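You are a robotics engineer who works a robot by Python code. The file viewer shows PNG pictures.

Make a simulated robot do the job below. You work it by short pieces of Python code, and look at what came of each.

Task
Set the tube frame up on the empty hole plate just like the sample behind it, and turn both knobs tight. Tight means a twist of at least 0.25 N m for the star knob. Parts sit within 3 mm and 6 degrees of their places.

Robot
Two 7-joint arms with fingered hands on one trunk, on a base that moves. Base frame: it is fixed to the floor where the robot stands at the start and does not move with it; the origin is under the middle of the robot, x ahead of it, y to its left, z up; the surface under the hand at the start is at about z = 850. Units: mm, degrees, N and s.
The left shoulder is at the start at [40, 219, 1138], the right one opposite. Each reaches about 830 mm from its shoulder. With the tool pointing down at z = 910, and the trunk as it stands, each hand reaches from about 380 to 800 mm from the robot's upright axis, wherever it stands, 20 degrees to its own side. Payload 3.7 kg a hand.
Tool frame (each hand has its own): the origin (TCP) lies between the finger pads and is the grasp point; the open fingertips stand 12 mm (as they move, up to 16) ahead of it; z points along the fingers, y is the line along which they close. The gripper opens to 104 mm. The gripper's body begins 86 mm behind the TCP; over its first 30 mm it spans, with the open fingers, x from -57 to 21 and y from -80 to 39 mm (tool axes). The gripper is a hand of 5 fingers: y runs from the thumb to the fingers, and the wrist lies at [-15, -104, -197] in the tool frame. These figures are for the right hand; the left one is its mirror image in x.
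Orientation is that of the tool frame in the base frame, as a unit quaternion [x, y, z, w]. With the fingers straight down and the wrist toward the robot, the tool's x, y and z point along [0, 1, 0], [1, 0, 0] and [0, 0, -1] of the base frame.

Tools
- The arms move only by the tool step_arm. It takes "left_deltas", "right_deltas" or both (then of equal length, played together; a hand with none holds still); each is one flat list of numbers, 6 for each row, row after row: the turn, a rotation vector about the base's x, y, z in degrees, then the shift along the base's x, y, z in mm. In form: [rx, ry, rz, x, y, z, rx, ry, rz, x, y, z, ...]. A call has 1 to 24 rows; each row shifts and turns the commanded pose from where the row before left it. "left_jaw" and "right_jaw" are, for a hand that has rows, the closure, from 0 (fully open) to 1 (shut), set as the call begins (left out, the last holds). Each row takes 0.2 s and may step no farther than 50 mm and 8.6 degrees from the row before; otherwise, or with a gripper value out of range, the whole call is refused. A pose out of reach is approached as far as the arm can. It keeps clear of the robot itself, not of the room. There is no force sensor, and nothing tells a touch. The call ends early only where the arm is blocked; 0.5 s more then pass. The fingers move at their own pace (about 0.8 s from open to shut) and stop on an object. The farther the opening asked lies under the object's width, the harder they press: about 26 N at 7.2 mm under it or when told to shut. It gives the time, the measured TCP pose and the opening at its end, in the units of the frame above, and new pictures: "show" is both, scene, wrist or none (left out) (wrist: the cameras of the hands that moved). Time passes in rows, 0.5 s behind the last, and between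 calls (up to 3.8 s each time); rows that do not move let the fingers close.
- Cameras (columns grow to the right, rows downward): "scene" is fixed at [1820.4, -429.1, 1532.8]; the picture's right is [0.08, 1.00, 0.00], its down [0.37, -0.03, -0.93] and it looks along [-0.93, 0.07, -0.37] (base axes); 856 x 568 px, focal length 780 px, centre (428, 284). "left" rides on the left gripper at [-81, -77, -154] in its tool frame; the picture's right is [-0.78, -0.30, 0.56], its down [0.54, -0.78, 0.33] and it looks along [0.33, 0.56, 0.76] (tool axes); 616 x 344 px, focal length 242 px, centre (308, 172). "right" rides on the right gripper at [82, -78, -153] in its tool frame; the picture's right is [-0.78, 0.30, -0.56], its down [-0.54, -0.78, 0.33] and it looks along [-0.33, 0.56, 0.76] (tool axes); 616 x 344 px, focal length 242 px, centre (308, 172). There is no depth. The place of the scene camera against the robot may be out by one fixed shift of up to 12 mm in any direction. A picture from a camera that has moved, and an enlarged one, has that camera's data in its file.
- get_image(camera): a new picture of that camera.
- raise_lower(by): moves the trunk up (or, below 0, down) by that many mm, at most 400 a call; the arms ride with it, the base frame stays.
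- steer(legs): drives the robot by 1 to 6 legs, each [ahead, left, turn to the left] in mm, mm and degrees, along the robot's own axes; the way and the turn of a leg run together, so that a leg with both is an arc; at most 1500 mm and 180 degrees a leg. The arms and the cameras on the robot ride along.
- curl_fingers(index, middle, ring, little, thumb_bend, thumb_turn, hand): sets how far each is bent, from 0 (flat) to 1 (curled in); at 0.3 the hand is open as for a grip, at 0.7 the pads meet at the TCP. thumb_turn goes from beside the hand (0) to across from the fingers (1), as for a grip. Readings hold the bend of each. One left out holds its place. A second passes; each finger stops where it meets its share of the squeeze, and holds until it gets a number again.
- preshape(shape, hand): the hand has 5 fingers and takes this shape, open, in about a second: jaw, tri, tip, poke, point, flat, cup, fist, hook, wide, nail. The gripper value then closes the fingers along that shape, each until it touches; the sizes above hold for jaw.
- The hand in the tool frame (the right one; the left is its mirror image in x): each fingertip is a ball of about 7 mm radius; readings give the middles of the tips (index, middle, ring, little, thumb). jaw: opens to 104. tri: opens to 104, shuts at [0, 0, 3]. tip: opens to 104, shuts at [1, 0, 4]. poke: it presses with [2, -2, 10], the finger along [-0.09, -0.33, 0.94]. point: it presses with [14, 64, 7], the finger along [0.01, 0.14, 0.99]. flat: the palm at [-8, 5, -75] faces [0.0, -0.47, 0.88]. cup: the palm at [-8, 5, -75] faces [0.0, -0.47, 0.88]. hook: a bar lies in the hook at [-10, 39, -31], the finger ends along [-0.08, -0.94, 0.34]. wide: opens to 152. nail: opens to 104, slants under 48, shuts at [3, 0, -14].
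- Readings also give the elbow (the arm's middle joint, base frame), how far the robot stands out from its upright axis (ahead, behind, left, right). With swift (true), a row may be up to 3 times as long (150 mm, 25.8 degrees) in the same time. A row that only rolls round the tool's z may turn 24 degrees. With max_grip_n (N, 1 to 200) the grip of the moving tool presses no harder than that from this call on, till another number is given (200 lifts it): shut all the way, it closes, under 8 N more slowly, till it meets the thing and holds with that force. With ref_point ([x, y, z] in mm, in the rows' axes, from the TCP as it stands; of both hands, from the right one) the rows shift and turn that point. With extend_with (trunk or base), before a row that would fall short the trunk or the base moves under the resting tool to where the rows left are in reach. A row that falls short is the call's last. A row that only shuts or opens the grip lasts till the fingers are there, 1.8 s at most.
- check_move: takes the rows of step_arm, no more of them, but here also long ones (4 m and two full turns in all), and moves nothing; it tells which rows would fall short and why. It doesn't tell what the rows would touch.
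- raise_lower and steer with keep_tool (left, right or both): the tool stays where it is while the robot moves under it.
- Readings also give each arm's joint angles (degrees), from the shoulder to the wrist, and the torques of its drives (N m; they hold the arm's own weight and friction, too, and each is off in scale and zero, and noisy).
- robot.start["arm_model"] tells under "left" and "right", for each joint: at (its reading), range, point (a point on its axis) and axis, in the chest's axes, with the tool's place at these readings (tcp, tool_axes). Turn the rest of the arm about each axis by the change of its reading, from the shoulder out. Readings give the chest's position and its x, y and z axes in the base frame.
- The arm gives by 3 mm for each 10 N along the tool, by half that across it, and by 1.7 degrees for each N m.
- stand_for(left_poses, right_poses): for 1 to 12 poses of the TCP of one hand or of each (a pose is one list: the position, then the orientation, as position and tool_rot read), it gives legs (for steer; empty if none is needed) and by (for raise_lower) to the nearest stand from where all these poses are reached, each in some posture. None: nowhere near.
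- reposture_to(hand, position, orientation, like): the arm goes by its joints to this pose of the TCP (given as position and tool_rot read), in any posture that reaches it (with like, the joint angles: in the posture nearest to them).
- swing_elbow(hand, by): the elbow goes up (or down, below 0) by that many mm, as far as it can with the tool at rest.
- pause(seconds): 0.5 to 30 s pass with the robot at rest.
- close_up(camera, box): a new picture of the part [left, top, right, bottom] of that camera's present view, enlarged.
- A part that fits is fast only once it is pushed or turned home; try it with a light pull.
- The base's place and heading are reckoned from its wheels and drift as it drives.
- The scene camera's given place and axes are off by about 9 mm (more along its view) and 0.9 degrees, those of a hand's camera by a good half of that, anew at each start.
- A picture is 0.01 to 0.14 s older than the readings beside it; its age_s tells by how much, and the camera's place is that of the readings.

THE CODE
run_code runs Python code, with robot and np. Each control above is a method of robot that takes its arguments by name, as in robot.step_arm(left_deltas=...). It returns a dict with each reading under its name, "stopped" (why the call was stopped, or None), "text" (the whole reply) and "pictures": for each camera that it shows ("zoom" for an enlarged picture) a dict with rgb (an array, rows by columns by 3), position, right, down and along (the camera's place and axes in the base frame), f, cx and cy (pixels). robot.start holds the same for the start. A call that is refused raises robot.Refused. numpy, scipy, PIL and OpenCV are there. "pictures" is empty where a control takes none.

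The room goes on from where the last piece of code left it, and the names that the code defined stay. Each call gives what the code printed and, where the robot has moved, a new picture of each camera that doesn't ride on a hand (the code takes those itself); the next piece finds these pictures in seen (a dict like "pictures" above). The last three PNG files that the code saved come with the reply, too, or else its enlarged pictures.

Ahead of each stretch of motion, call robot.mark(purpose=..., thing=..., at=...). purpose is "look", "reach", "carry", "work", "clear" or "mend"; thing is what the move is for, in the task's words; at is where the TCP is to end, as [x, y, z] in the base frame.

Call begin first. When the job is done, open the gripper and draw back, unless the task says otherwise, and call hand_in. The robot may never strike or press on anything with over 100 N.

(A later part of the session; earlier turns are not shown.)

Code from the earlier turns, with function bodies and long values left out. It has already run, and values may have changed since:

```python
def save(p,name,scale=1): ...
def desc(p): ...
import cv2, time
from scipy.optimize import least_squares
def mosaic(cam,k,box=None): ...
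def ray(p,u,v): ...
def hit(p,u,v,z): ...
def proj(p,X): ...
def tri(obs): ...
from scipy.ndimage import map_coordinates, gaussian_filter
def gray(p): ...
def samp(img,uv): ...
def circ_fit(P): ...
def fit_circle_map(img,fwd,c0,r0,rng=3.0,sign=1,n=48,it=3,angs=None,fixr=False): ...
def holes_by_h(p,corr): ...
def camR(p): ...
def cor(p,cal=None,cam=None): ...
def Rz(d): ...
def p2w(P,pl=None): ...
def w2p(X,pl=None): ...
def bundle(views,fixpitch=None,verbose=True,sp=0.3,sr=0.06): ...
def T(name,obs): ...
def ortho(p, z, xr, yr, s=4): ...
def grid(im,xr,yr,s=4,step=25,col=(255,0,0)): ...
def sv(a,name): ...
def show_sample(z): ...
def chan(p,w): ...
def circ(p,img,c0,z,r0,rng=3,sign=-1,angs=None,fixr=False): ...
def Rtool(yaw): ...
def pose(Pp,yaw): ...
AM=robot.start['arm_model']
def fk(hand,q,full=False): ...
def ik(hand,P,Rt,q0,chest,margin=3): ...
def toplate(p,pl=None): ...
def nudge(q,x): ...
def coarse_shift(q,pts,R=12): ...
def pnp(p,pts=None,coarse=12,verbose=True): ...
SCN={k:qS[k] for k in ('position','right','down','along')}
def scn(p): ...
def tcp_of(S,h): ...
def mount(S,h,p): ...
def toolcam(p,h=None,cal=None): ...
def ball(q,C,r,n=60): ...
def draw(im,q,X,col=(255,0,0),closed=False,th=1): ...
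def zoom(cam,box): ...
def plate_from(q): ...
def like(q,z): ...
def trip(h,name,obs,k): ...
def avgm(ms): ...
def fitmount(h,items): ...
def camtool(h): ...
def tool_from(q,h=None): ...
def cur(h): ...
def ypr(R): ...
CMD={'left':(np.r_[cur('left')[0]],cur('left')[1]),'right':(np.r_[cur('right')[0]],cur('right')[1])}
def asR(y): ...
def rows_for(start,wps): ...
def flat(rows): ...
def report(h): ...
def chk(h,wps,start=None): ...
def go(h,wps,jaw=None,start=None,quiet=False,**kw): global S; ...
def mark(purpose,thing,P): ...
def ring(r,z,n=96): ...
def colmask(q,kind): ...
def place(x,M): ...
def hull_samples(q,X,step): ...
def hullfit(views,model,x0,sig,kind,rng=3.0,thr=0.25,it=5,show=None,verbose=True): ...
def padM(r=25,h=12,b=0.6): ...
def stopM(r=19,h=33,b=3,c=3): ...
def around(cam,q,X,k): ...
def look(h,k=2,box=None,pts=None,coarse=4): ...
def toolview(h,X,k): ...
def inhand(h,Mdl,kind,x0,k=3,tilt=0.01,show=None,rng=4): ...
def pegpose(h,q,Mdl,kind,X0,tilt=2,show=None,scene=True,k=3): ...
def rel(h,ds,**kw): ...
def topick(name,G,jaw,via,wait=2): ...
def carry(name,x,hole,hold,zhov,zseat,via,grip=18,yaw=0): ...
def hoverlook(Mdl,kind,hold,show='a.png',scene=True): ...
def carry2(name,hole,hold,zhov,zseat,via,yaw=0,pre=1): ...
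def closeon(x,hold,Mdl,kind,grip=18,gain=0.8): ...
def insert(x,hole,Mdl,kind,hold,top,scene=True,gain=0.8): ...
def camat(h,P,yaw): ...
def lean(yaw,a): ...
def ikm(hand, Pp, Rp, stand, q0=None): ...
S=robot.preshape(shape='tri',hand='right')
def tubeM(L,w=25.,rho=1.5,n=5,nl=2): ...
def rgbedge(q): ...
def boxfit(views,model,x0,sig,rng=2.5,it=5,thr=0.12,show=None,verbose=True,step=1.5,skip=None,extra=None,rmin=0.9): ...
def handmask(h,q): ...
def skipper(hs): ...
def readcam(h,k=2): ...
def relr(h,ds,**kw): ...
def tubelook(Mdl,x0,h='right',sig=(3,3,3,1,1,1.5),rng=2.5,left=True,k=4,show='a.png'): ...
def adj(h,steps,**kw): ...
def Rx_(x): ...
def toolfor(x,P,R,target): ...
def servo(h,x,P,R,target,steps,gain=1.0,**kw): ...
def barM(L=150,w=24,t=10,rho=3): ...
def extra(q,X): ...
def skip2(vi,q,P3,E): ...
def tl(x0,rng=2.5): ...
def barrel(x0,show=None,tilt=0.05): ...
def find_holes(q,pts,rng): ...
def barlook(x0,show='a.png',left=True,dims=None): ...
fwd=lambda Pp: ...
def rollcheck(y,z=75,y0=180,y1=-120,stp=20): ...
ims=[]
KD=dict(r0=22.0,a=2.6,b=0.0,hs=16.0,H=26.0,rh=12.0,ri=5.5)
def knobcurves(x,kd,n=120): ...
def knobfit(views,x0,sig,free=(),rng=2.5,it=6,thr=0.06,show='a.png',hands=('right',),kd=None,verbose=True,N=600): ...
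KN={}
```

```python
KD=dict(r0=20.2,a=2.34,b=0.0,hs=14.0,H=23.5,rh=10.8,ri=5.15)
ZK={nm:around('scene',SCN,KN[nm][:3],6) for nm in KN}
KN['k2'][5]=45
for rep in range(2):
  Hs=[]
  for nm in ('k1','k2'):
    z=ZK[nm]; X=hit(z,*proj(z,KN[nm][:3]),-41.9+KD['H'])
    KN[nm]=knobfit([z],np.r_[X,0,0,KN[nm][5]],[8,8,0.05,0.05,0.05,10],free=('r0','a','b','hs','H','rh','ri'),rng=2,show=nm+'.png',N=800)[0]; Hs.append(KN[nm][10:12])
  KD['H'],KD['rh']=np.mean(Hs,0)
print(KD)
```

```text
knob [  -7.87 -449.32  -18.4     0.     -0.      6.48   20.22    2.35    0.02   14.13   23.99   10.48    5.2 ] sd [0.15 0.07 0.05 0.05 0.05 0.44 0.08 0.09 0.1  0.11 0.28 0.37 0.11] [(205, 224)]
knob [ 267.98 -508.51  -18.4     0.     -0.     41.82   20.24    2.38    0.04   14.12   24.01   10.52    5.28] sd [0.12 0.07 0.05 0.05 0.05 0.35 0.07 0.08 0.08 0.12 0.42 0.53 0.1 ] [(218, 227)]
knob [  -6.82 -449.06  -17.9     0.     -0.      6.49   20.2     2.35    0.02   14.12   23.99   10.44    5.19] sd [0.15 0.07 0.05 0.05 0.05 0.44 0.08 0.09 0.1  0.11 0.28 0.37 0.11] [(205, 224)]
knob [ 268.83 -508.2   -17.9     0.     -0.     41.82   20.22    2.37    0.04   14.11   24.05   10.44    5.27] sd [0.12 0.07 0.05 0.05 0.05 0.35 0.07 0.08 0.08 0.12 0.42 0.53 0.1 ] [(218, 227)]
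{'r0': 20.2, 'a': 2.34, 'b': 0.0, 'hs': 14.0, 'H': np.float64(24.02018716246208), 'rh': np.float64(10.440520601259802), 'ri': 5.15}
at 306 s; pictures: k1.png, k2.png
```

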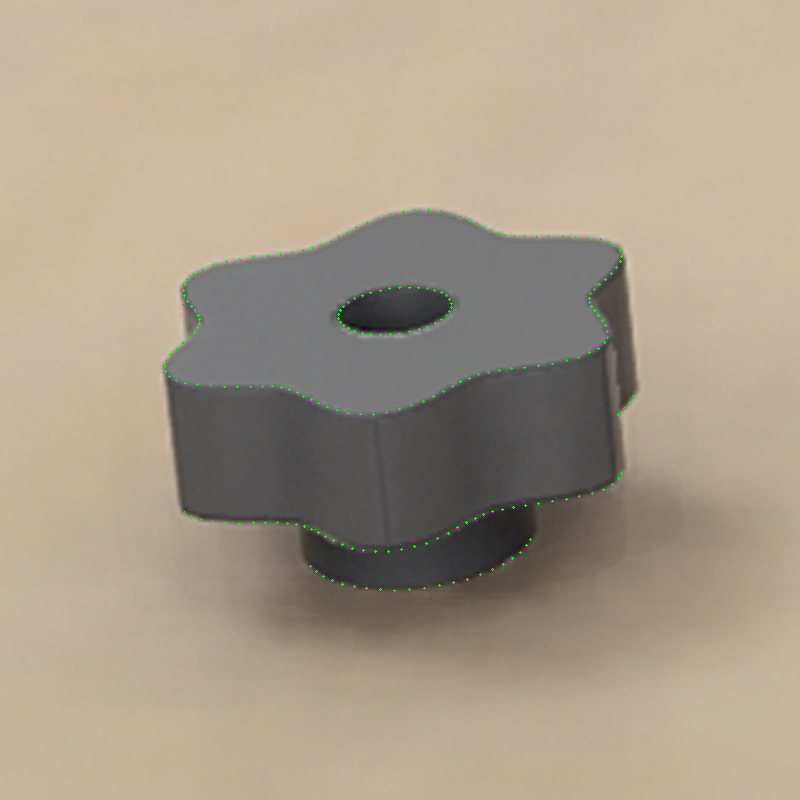

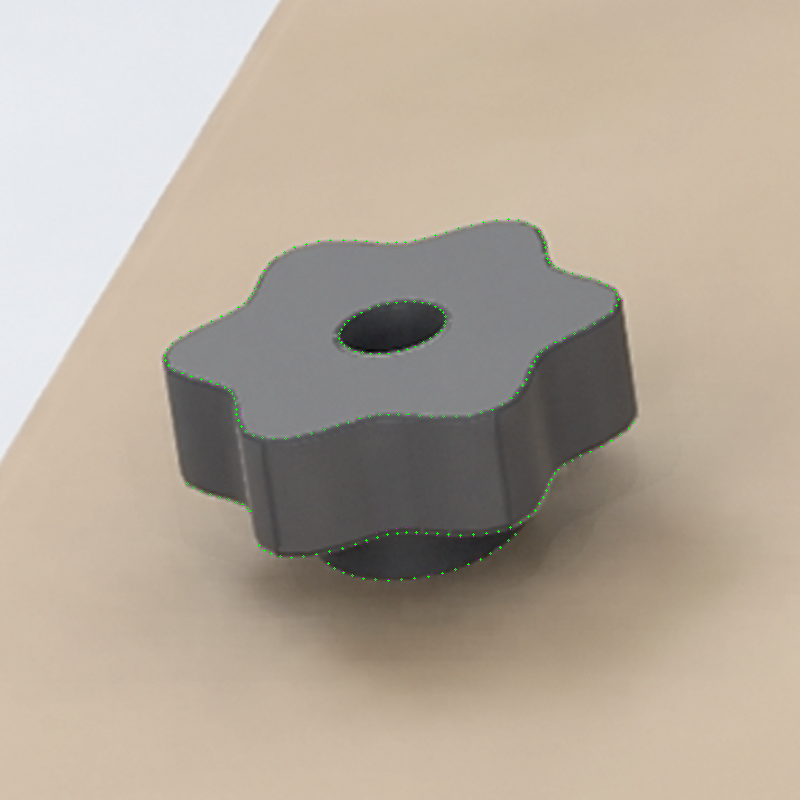

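```python
KD.update(H=24.0,rh=10.45,ri=5.2,hs=14.1,a=2.36)
P0=CMD['right'][0]
wpK1=[(P0+[0,0,50],None,25),((-5,-85,120),90,45),((-8,-300,110),94,45),((-8,-425,60),96.5,45),((-8,-447,8),96.5,30)]
r=chk('right',wpK1+[((-8,-447,-24),96.5,30)])
print(ikm('right',(-8,-447,-24),96.5,(-454,-47,1140,1.8),np.array(S['right_joint angles'])))
for yw in (11.8,-18.2,-48.2):
    chk('right',[((0,-100,120),60,400,100),((150,-400,100),yw,400,100),((268.8,-508.2,-22),yw,400,100)])
```

```text
16 rows: every row is in reach
right fingertips at the last pose, as now bent (base frame): [[422.0, -723.0, 867.0], [439.0, -721.0, 867.0], [458.0, -738.0, 936.0], [470.0, -738.0, 941.0], [434.0, -755.0, 868.0]]
(array([ 78.13,  69.11, -87.73,  70.99, 126.18, -84.  , -98.07]), np.float64(0.00016230967400532152), np.float64(30.9952619453819), 6)
3 rows: right hand would fall short: row 3 (row 3: the arm is stretched; short by 46.0 mm and 0.0 degrees; no clear posture reaches the last pose from here; it does with the base 100.0 mm ahead and 0.0 to the left; it does with the tool turned by [-17.0, -25.0, 0.0] degrees about the base axes; with extend_with the robot looks for a place from which the rows are in reach)
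right fingertips at the last pose, as now bent (base frame): [[720.0, -793.0, 869.0], [723.0, -809.0, 869.0], [708.0, -830.0, 938.0], [709.0, -842.0, 943.0], [689.0, -807.0, 870.0]]
3 rows: right hand would fall short: row 3 (row 3: the arm is stretched; short by 8.0 mm and 0.0 degrees; no clear posture reaches the last pose from here; it does with the base 100.0 mm ahead and 0.0 to the left; it does with the tool turned by [-10.0, -28.0, 0.0] degrees about the base axes; with extend_with the robot looks for a place from which the rows are in reach)
right fingertips at the last pose, as now bent (base frame): [[724.0, -800.0, 869.0], [718.0, -816.0, 869.0], [695.0, -826.0, 938.0], [690.0, -837.0, 943.0], [690.0, -798.0, 870.0]]
4 rows: right hand would fall short: row 4 (row 4: the arm is stretched; short by 17.0 mm and 0.0 degrees; no clear posture reaches the last pose from here; it does with the base 100.0 mm ahead and 0.0 to the left; it does with the tool turned by [-2.0, -30.0, 0.0] degrees about the base axes; with extend_with the robot looks for a place from which the rows are in reach)
right fingertips at the last pose, as now bent (base frame): [[723.0, -809.0, 869.0], [710.0, -820.0, 869.0], [686.0, -817.0, 938.0], [676.0, -824.0, 943.0], [695.0, -790.0, 870.0]]
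at 306 s; pictures: scene
```

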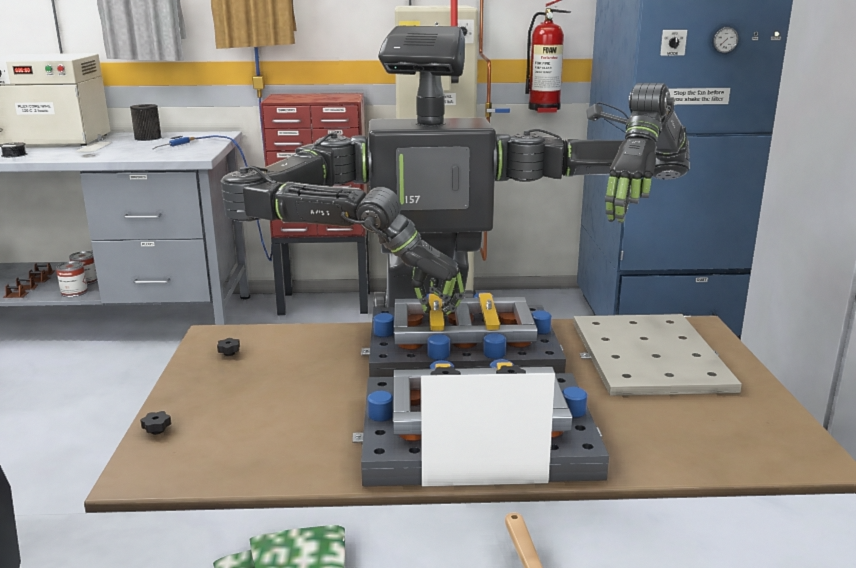

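```python
P0=CMD['right'][0]
mark('clear','clamp bar',[0,-48,98])
go('right',['w','w',(P0+[0,0,12],None,12),(P0+[0,0,50],None,20)],jaw=0.67,quiet=True)
mark('reach','star knob',[-7,-449,6])
go('right',[((-5,-85,120),90,45),((-8,-300,110),94,45),((-8,-425,60),96.5,45),((-8,-447,4),96.5,30)],jaw=0.48)
def knobhand(X,ph,sig=(5,5,3,0.2,0.2,5),show='a.png',rng=4):
    q=toplate(cor(mosaic('right',1))); z=around('right',q,np.array(X)-[0,0,5],4)
    x,_=knobfit([z],np.r_[X,0,0,ph],sig,rng=rng,it=7,show=show,N=800); P,R=tool_from(z,'right')
    print('tool (camera)',P,ypr(R),'knob in tool axes',R.T@(x[:3]-P)); return x,P,R
x,P,R=knobhand(KN['k1'][:3],6.5)
zs=around('scene',SCN,[-7,-449,0],6); save(zs,'b.png')
save(around('scene',SCN,[0,0,47],5),'c.png')
```

```text
right t 311.7 at [  -6.1  -450.01    5.4 ] [96.3  -0.01  0.11] cmd [  -8. -447.    4.] [96.5  0.   0. ] gap 51.6 stopped None
   q [78.5, 69.9, -82.3, 72.1, 124.2, -88.3, -94.5] tq [15.79, 2.81, 3.93, 0.38, 0.7, 0.06, 0.0] chest z 1141.8
   tips [[9.3, 33.9, 4.2], [-7.2, 34.3, 2.7], [-24.6, -7.4, -55.3], [-35.4, -8.0, -61.6], [0.6, -34.2, 3.2]]
knob [  -9.88 -447.87  -15.68    0.03   -0.04    6.8 ] sd [0.15 0.17 0.39 0.18 0.19 0.29] [(177, 194)]
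tool (camera) [  -7.93 -448.55    6.26] [96.44  0.04  0.14] knob in tool axes [ 1.81  0.87 21.94]
at 312 s; pictures: scene, a.png, b.png, c.png
```

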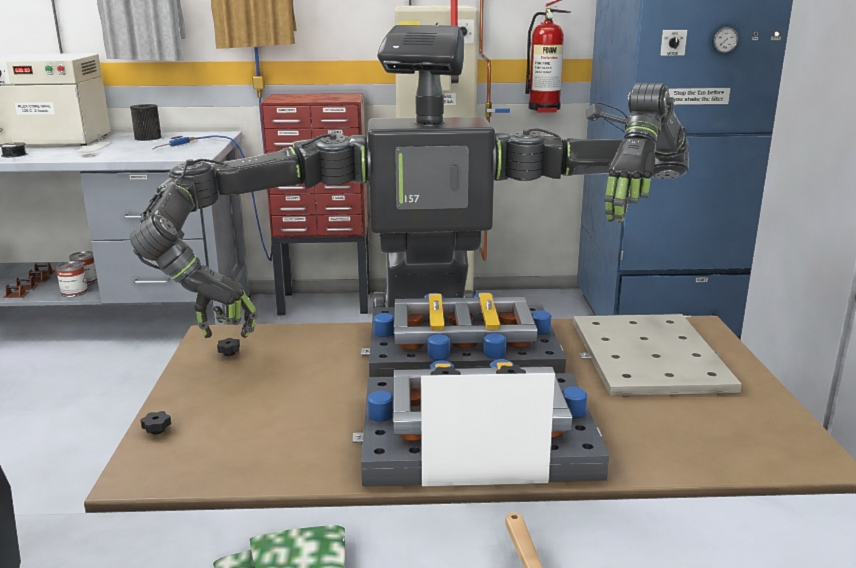

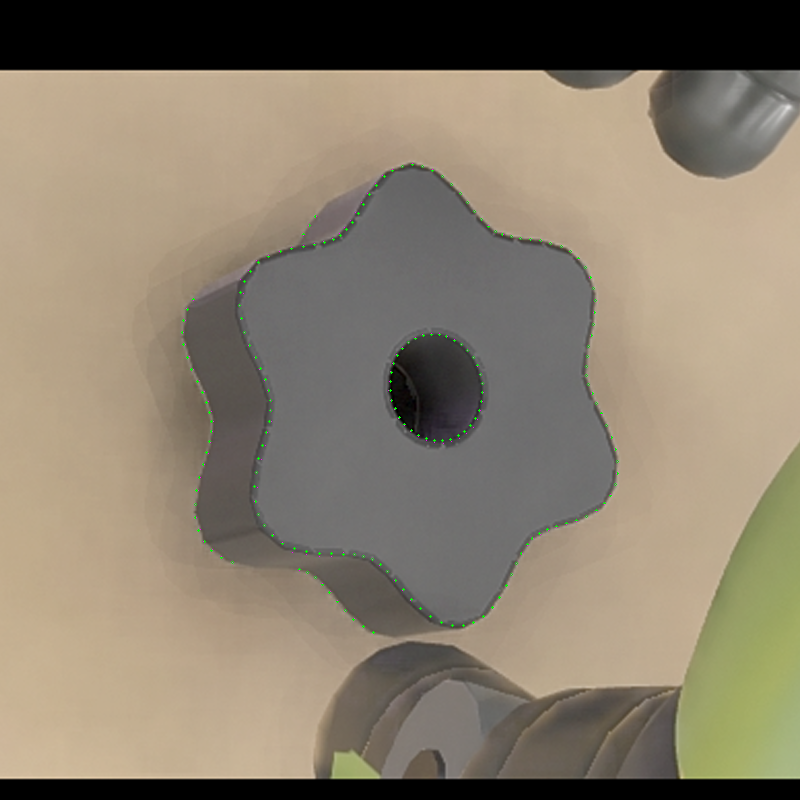

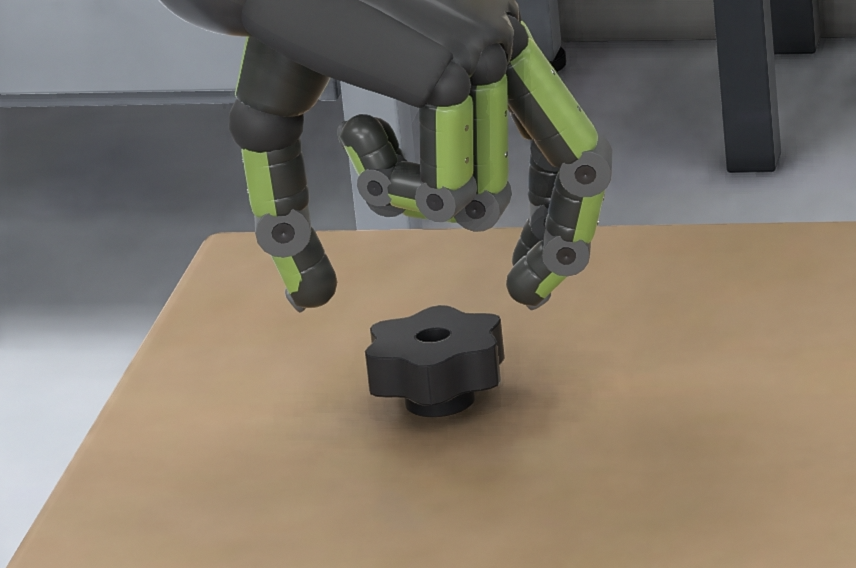

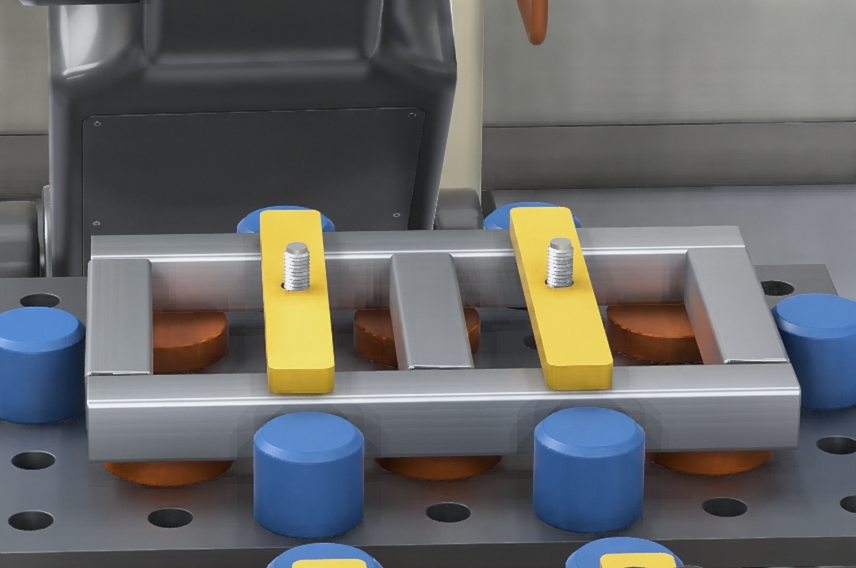

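```python
mark('reach','star knob',[-7,-448.5,-21.4])
rel('right',[((-0.9,1.7,-18),9),((-0.9,1.7,-26.3),4.2)])
go('right',['w','w','w','w','w'],jaw=1.0)
x,P,R=knobhand(cur('right')[0]+[-2,1.5,4],6.5,sig=(5,5,3,2,2,5))
zs=around('scene',SCN,[-7,-449,0],6); save(zs,'b.png')
```

```text
right t 313.0 at [ -10.56 -447.93  -19.9 ] [96.3  -0.01  0.11] cmd [  -8.9 -445.3  -22.3] [96.5  0.   0. ] gap 51.6 stopped None
   q [75.4, 69.7, -82.5, 72.0, 124.3, -85.5, -96.3] tq [15.74, 3.63, 3.87, 0.03, 0.74, 0.05, -0.09] chest z 1141.8
   tips [[9.3, 33.9, 4.2], [-7.2, 34.3, 2.7], [-24.6, -7.4, -55.3], [-35.4, -8.0, -61.6], [0.6, -34.2, 3.2]]
right t 315.0 at [ -10.65 -448.13  -19.7 ] [96.3  -0.01  0.11] cmd [  -8.9 -445.3  -22.3] [96.5  0.   0. ] gap 34.1 stopped None
   q [75.4, 69.7, -82.5, 72.1, 124.3, -85.5, -96.3] tq [16.34, 3.77, 4.06, 0.07, 0.78, 0.01, -0.04] chest z 1141.8
   tips [[8.1, 23.4, 3.7], [-8.5, 25.5, 3.4], [-24.4, -6.9, -61.5], [-36.9, -8.8, -67.9], [-0.1, -25.0, 2.6]]
knob [  -8.98 -445.53  -16.64    0.75    0.77    8.53] sd [0.21 0.25 0.52 0.61 0.56 0.44] [(121, 196)]
tool (camera) [  -9.85 -446.54  -17.73] [96.43  0.17  0.21] knob in tool axes [-0.97  0.91 -1.09]
at 315 s; pictures: scene, a.png, b.png
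```

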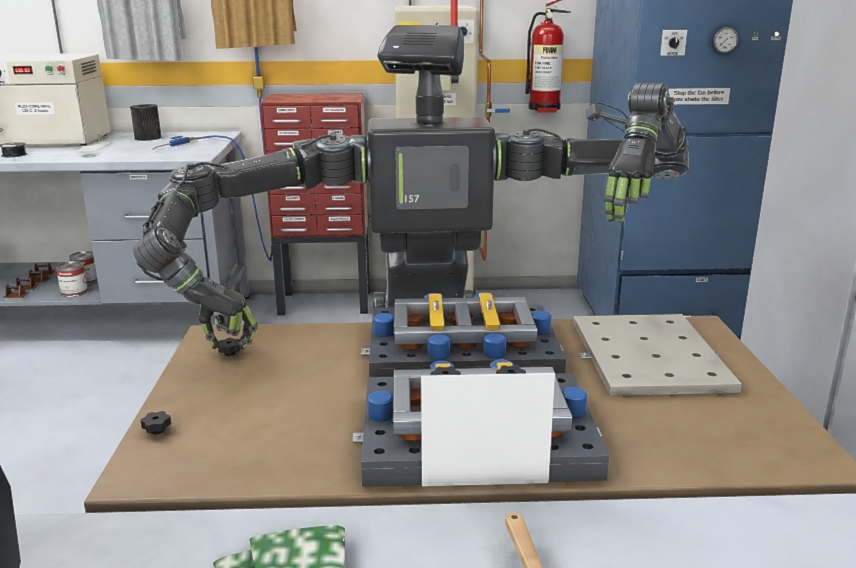

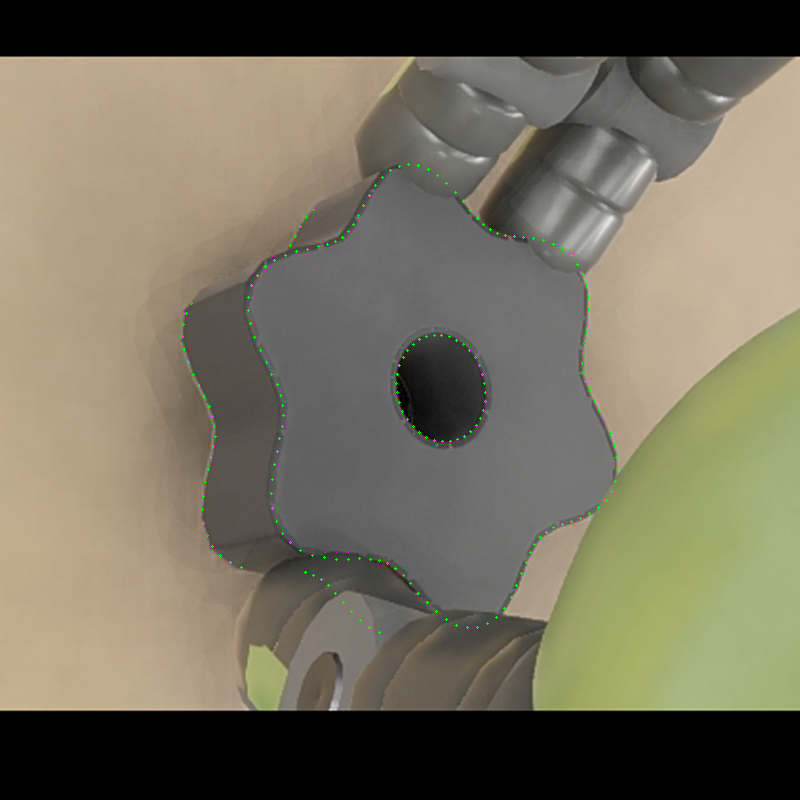

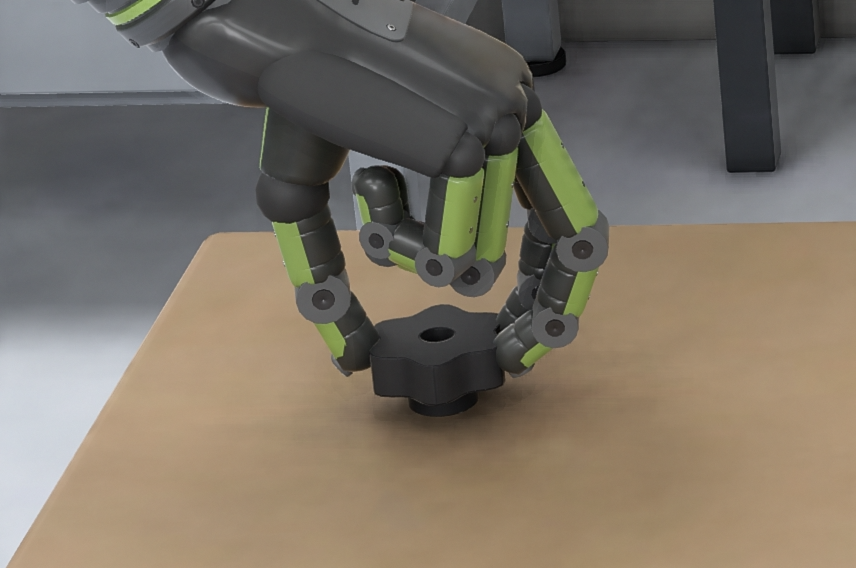

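```python
mark('carry','star knob',[-1,49,93])
P0=CMD['right'][0]
wp=[(P0+[0,0,8],None,4),(P0+[0,0,45],None,19),((-8,-380,85),96.5,40),((-6,-250,125),96.5,46),((-4,10,122),96.5,46),((-3.8,51.2,108),96.5,25),((-3.8,51.2,90),96.5,18)]
r=chk('right',wp)
def knoblook(off=(0.9,1,1.1),ph=None,show='a.png',left=True,sig=(3,3,3,2,2,5),rng=3,X=None):
    q,P,R=look('right',2)
    X=P+np.array(off) if X is None else np.array(X,float)
    if ph is None: ph=ypr(R)[0]+32
    vs=[around('right',q,X-[0,0,8],4),around('scene',SCN,X,6)]
    if left:
        if 'qLp' not in globals() or globals().get('qLp_t')!=S['time_s']:
            globals()['qLp']=pnp(mosaic('left',3,[200,0,616,344]),coarse=3,verbose=False); globals()['qLp_t']=S['time_s']
        vs.append(around('left',qLp,X-[0,0,8],6))
    x,_=knobfit(vs,np.r_[X,0,0,ph],sig,rng=rng,it=7,show=show)
    print('hub foot',place(x,np.array([[0,0,-24.]]))[0],'knob in tool axes',R.T@(x[:3]-P),'lobe-yaw',(x[5]-ypr(R)[0])%60)
    return x,P,R,vs
if 'every row' in r['text']:
    go('right',wp)
    x,P,R,vs=knoblook()
```

```text
19 rows: every row is in reach
right fingertips at the last pose, as now bent (base frame): [[440.0, -215.0, 981.0], [457.0, -212.0, 981.0], [475.0, -243.0, 1047.0], [487.0, -243.0, 1053.0], [452.0, -263.0, 982.0]]
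right t 319.9 at [-1.15 47.99 92.6 ] [96.42  0.21  0.24] cmd [-3.8 51.2 90. ] [96.5  0.   0. ] gap 33.8 stopped None
   q [92.6, 15.9, -85.8, 83.6, 110.1, -62.3, -30.4] tq [23.18, 1.49, 4.94, -0.3, 0.35, 0.68, -0.11] chest z 1138.9
   tips [[9.5, 23.9, 3.1], [-8.5, 25.5, 3.4], [-25.1, -4.2, -64.5], [-37.2, -6.5, -70.0], [-0.1, -25.0, 2.6]]
pnp right 4 holes; corr [ 5.46 -1.69  0.02  0.08 -0.09  0.17] sd [0.92 1.03 0.75 0.25 0.19 0.05] rms 0.14
tool by holes [ 0.32 47.79 91.9 ] [96.5   0.23  0.34]
knob [  1.88  49.1   93.35  -0.32   1.17 128.51] sd [0.05 0.05 0.04 0.21 0.19 0.27] [(99, 196), (179, 229), (94, 198)]
hub foot [ 1.38 48.97 69.36] knob in tool axes [-1.69  1.13 -1.45] lobe-yaw 32.01421512943659
at 320 s; pictures: scene, a.png
```

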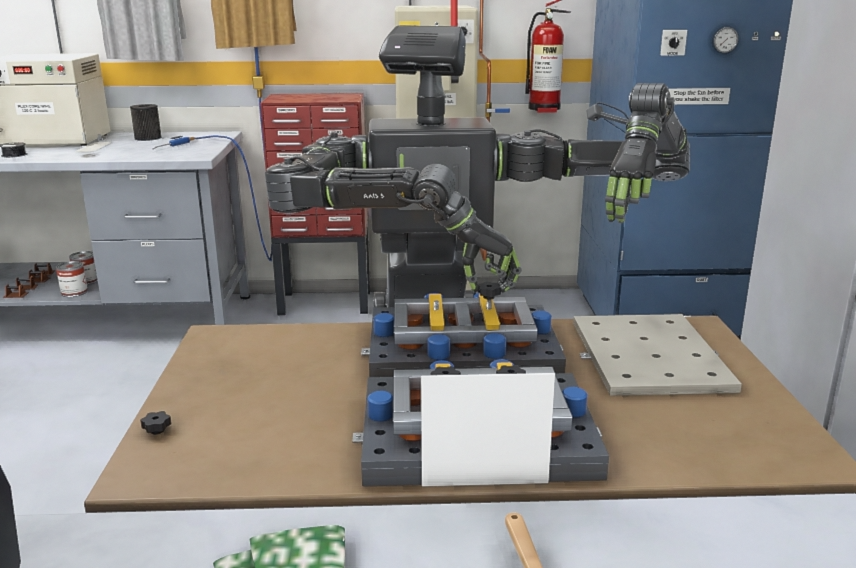

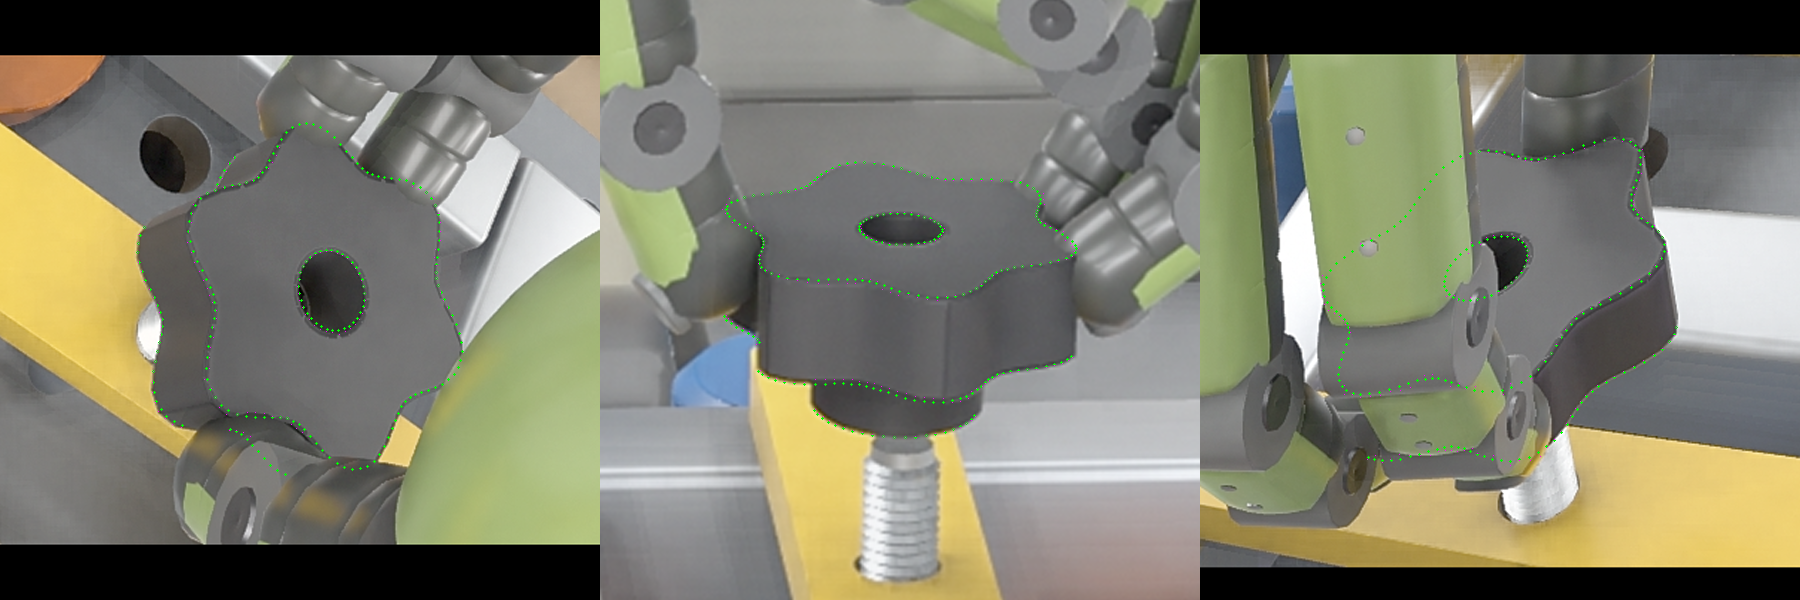

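```python
mark('carry','star knob',[-1.5,49,84])
rel('right',[((-1.5,1.0,-5),2.8)])
x,P,R,vs=knoblook(off=(1.5,1.3,1.4))
```

```text
right t 320.6 at [-5.96 48.26 86.4 ] [96.42  0.1   0.24] cmd [-5.3 52.2 85. ] [96.5  0.   0. ] gap 33.8 stopped None
   q [92.2, 16.1, -86.1, 84.4, 109.5, -61.7, -30.0] tq [23.52, 1.71, 4.61, -0.51, 0.36, 0.7, 0.0] chest z 1138.9
   tips [[9.5, 23.9, 3.1], [-8.5, 25.5, 3.4], [-25.1, -4.2, -64.5], [-37.2, -6.5, -70.0], [-0.1, -25.0, 2.6]]
pnp right 6 holes; corr [ 4.86 -0.26 -0.75 -0.06 -0.01  0.08] sd [0.25 0.24 0.28 0.06 0.05 0.02] rms 0.53
tool by holes [-2.36 48.44 86.83] [96.52  0.06  0.39]
knob [ -0.9   49.54  88.38  -0.4    0.85 128.53] sd [0.05 0.05 0.04 0.21 0.18 0.26] [(104, 196), (180, 229), (96, 197)]
hub foot [-1.26 49.37 64.39] knob in tool axes [-1.56  0.92 -1.56] lobe-yaw 32.00847645298552
at 321 s; pictures: scene, a.png
```

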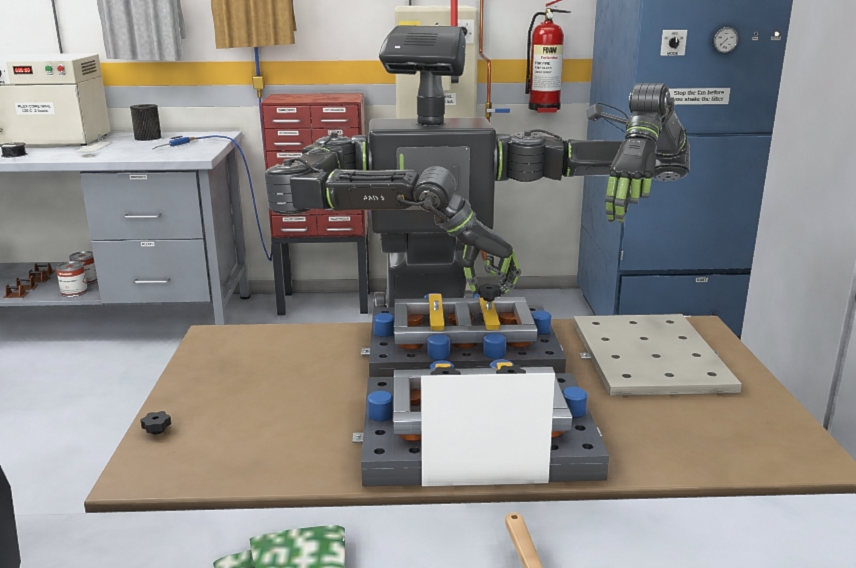

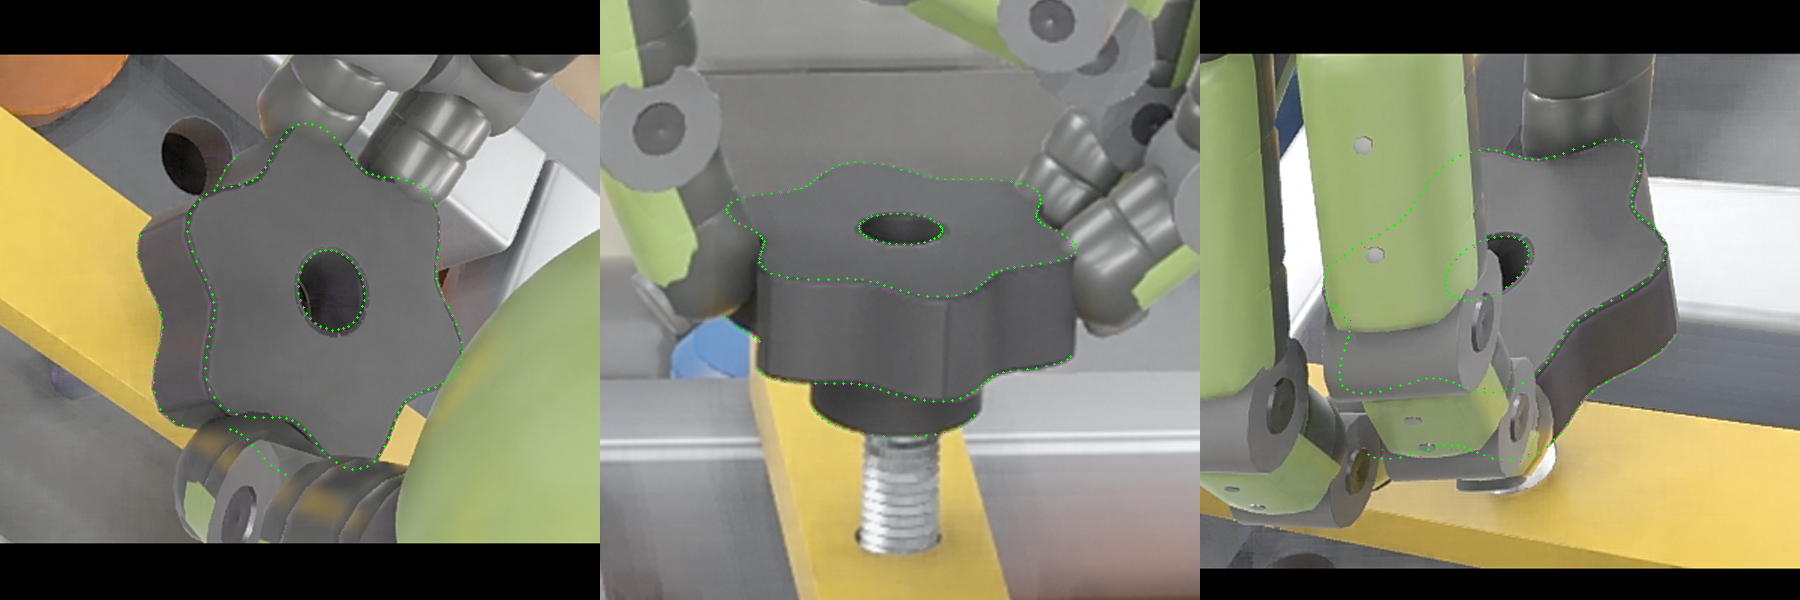

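```python
rel('right',[((0.8,0.7,-0.5),2),((0.8,0.7,-6),1.9)])
x,P,R,vs=knoblook(off=(1.5,1.2,1.5))
```

```text
right t 321.7 at [-3.32 50.83 81.6 ] [96.42  0.08  0.47] cmd [-4.5 52.9 79. ] [96.5  0.   0. ] gap 34.1 stopped None
   q [91.6, 15.8, -86.2, 84.0, 109.1, -61.4, -30.3] tq [23.73, 1.87, 4.71, 0.26, 0.4, 0.73, 0.0] chest z 1138.9
   tips [[9.5, 23.9, 3.1], [-8.3, 24.4, 4.1], [-25.1, -4.2, -64.5], [-37.2, -6.5, -70.0], [1.0, -25.0, 3.4]]
pnp right 6 holes; corr [ 4.56 -1.64  0.81 -0.09 -0.01  0.05] sd [0.4  0.24 0.25 0.06 0.1  0.02] rms 0.25
tool by holes [-1.06 49.99 81.19] [96.53  0.09  0.43]
knob [  0.13  51.05  82.61  -0.5   -0.14 126.74] sd [0.05 0.04 0.04 0.2  0.18 0.26] [(113, 195), (186, 228), (79, 198)]
hub foot [ 0.19 50.84 58.62] knob in tool axes [-1.29  0.92 -1.43] lobe-yaw 30.218232945518537
at 322 s; pictures: scene, a.png
```

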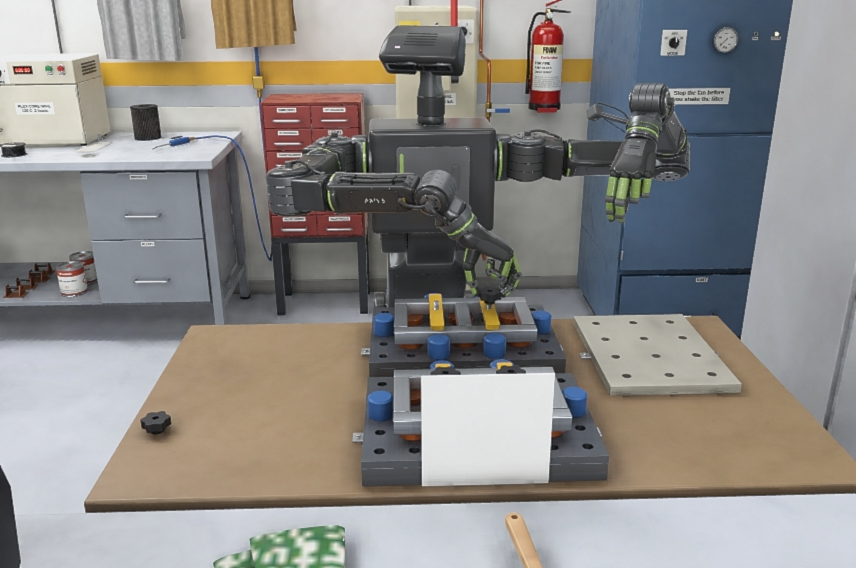

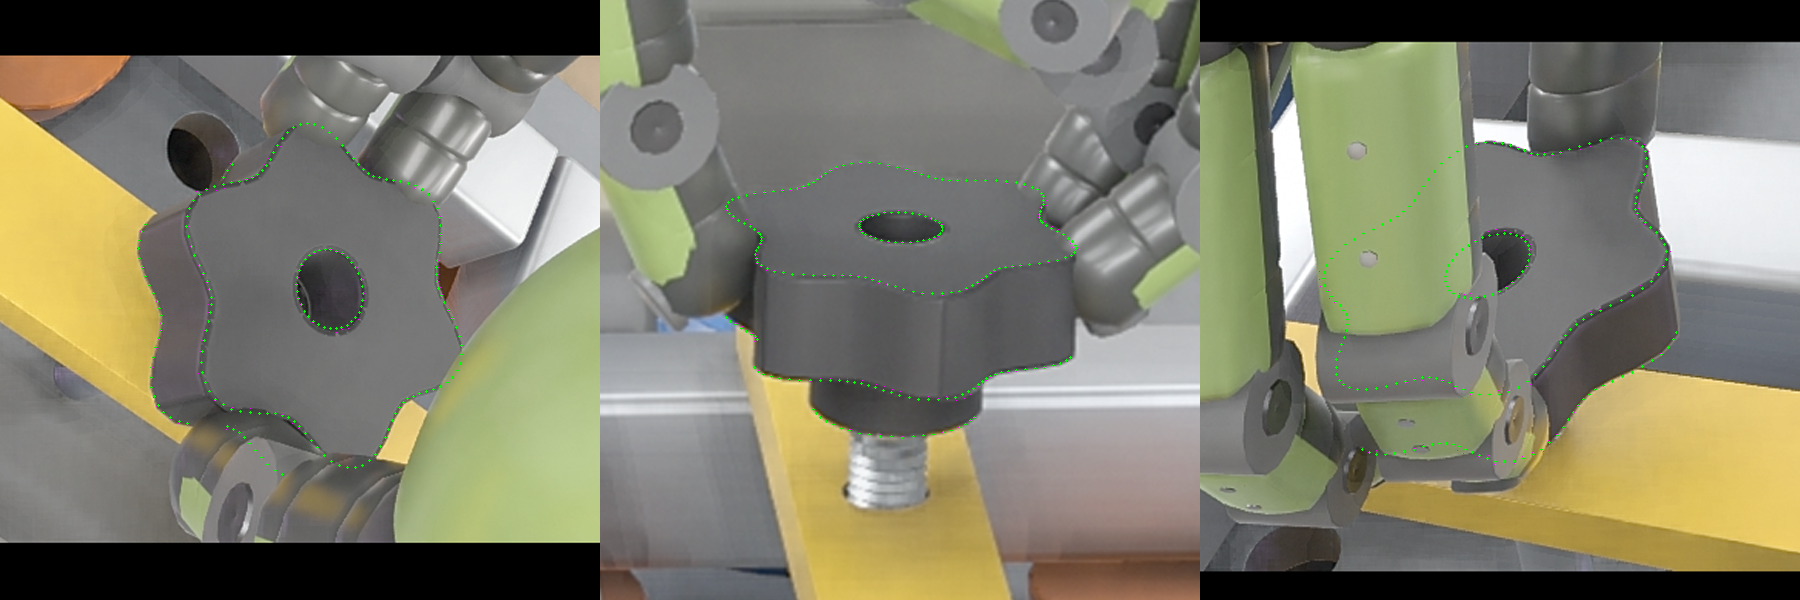

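```python
rel('right',[((0,-0.6,-4),1.4)])
x,P,R,vs=knoblook(off=(1.3,1.0,1.5))
```

```text
right t 322.5 at [-4.1  49.81 76.8 ] [96.53  0.1   0.24] cmd [-4.5 52.3 75. ] [96.5  0.   0. ] gap 34.0 stopped None
   q [91.1, 15.9, -86.4, 84.1, 108.7, -61.0, -30.4] tq [23.86, 1.55, 4.72, -0.01, 0.44, 0.69, -0.02] chest z 1138.9
   tips [[8.9, 23.2, 2.6], [-8.6, 23.7, 3.4], [-25.1, -4.2, -64.5], [-37.2, -6.5, -70.0], [1.0, -25.0, 3.4]]
pnp right 3 holes; corr [ 4.38 -1.62 -0.48 -0.1  -0.12  0.12] sd [1.95 1.01 0.92 0.27 0.48 0.05] rms 0.1
tool by holes [-1.23 49.73 77.22] [96.53  0.17  0.28]
knob [  0.13  50.58  78.64  -0.19   1.16 127.6 ] sd [0.05 0.05 0.04 0.21 0.18 0.26] [(109, 196), (183, 229), (91, 198)]
hub foot [-0.35 50.5  54.65] knob in tool axes [-1.44  0.7  -1.43] lobe-yaw 31.06743247704786
at 323 s; pictures: scene, a.png
```

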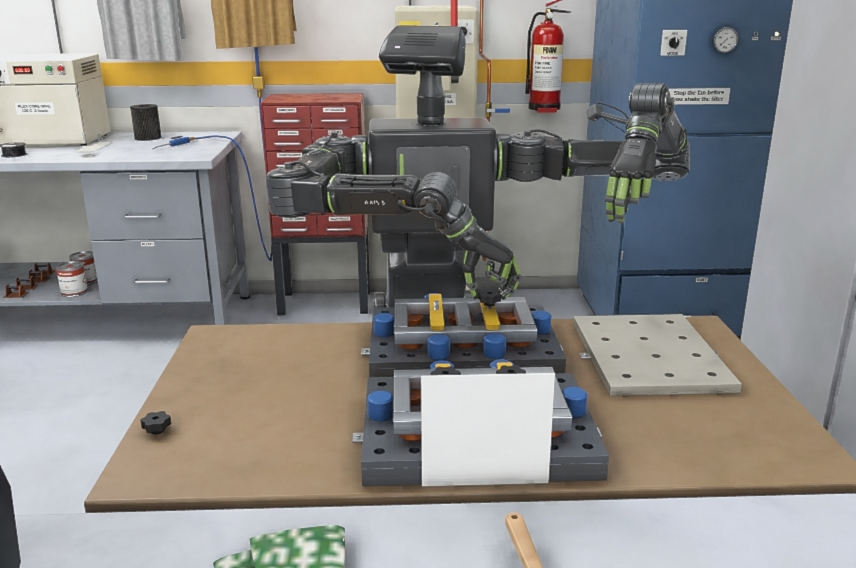

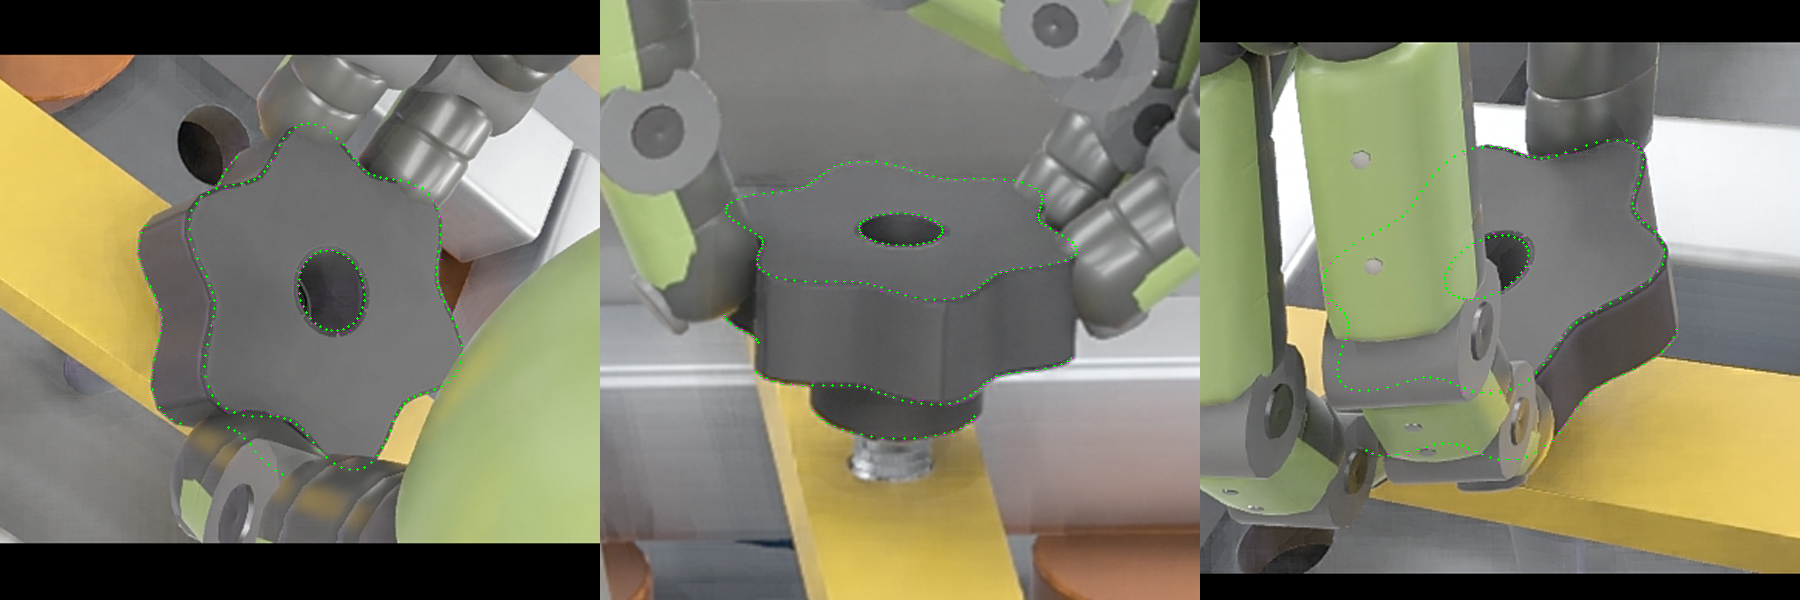

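```python
mark('carry','star knob',[-1.3,49.3,73])
rel('right',[((0,-0.4,-4.5),1.5)])
x,P,R,vs=knoblook(off=(1.3,0.9,2))
```

```text
right t 323.8 at [-4.24 51.41 73.9 ] [96.53  0.43  0.38] cmd [-4.5 51.9 70.5] [96.5  0.   0. ] gap 33.8 stopped None
   q [90.8, 16.1, -86.4, 84.4, 108.5, -60.7, -30.5] tq [20.27, 1.44, 3.18, -0.55, 0.07, 0.15, -0.16] chest z 1140.1
   tips [[9.2, 24.3, 3.4], [-8.6, 23.7, 3.4], [-25.1, -4.2, -64.5], [-37.2, -6.5, -70.0], [1.0, -25.0, 3.4]]
pnp right 5 holes; corr [ 4.4  -0.67 -0.4  -0.09 -0.09  0.07] sd [0.59 0.33 0.45 0.09 0.15 0.03] rms 0.5
tool by holes [-1.36 49.12 75.43] [96.51  0.27  0.22]
knob [  0.    50.22  77.09   0.39  -0.01 127.36] sd [0.05 0.05 0.04 0.2  0.18 0.26] [(102, 195), (185, 229), (77, 197)]
hub foot [ 0.01 50.38 53.09] knob in tool axes [-1.48  0.95 -1.67] lobe-yaw 30.843385168132784
at 324 s; pictures: scene, a.png
```

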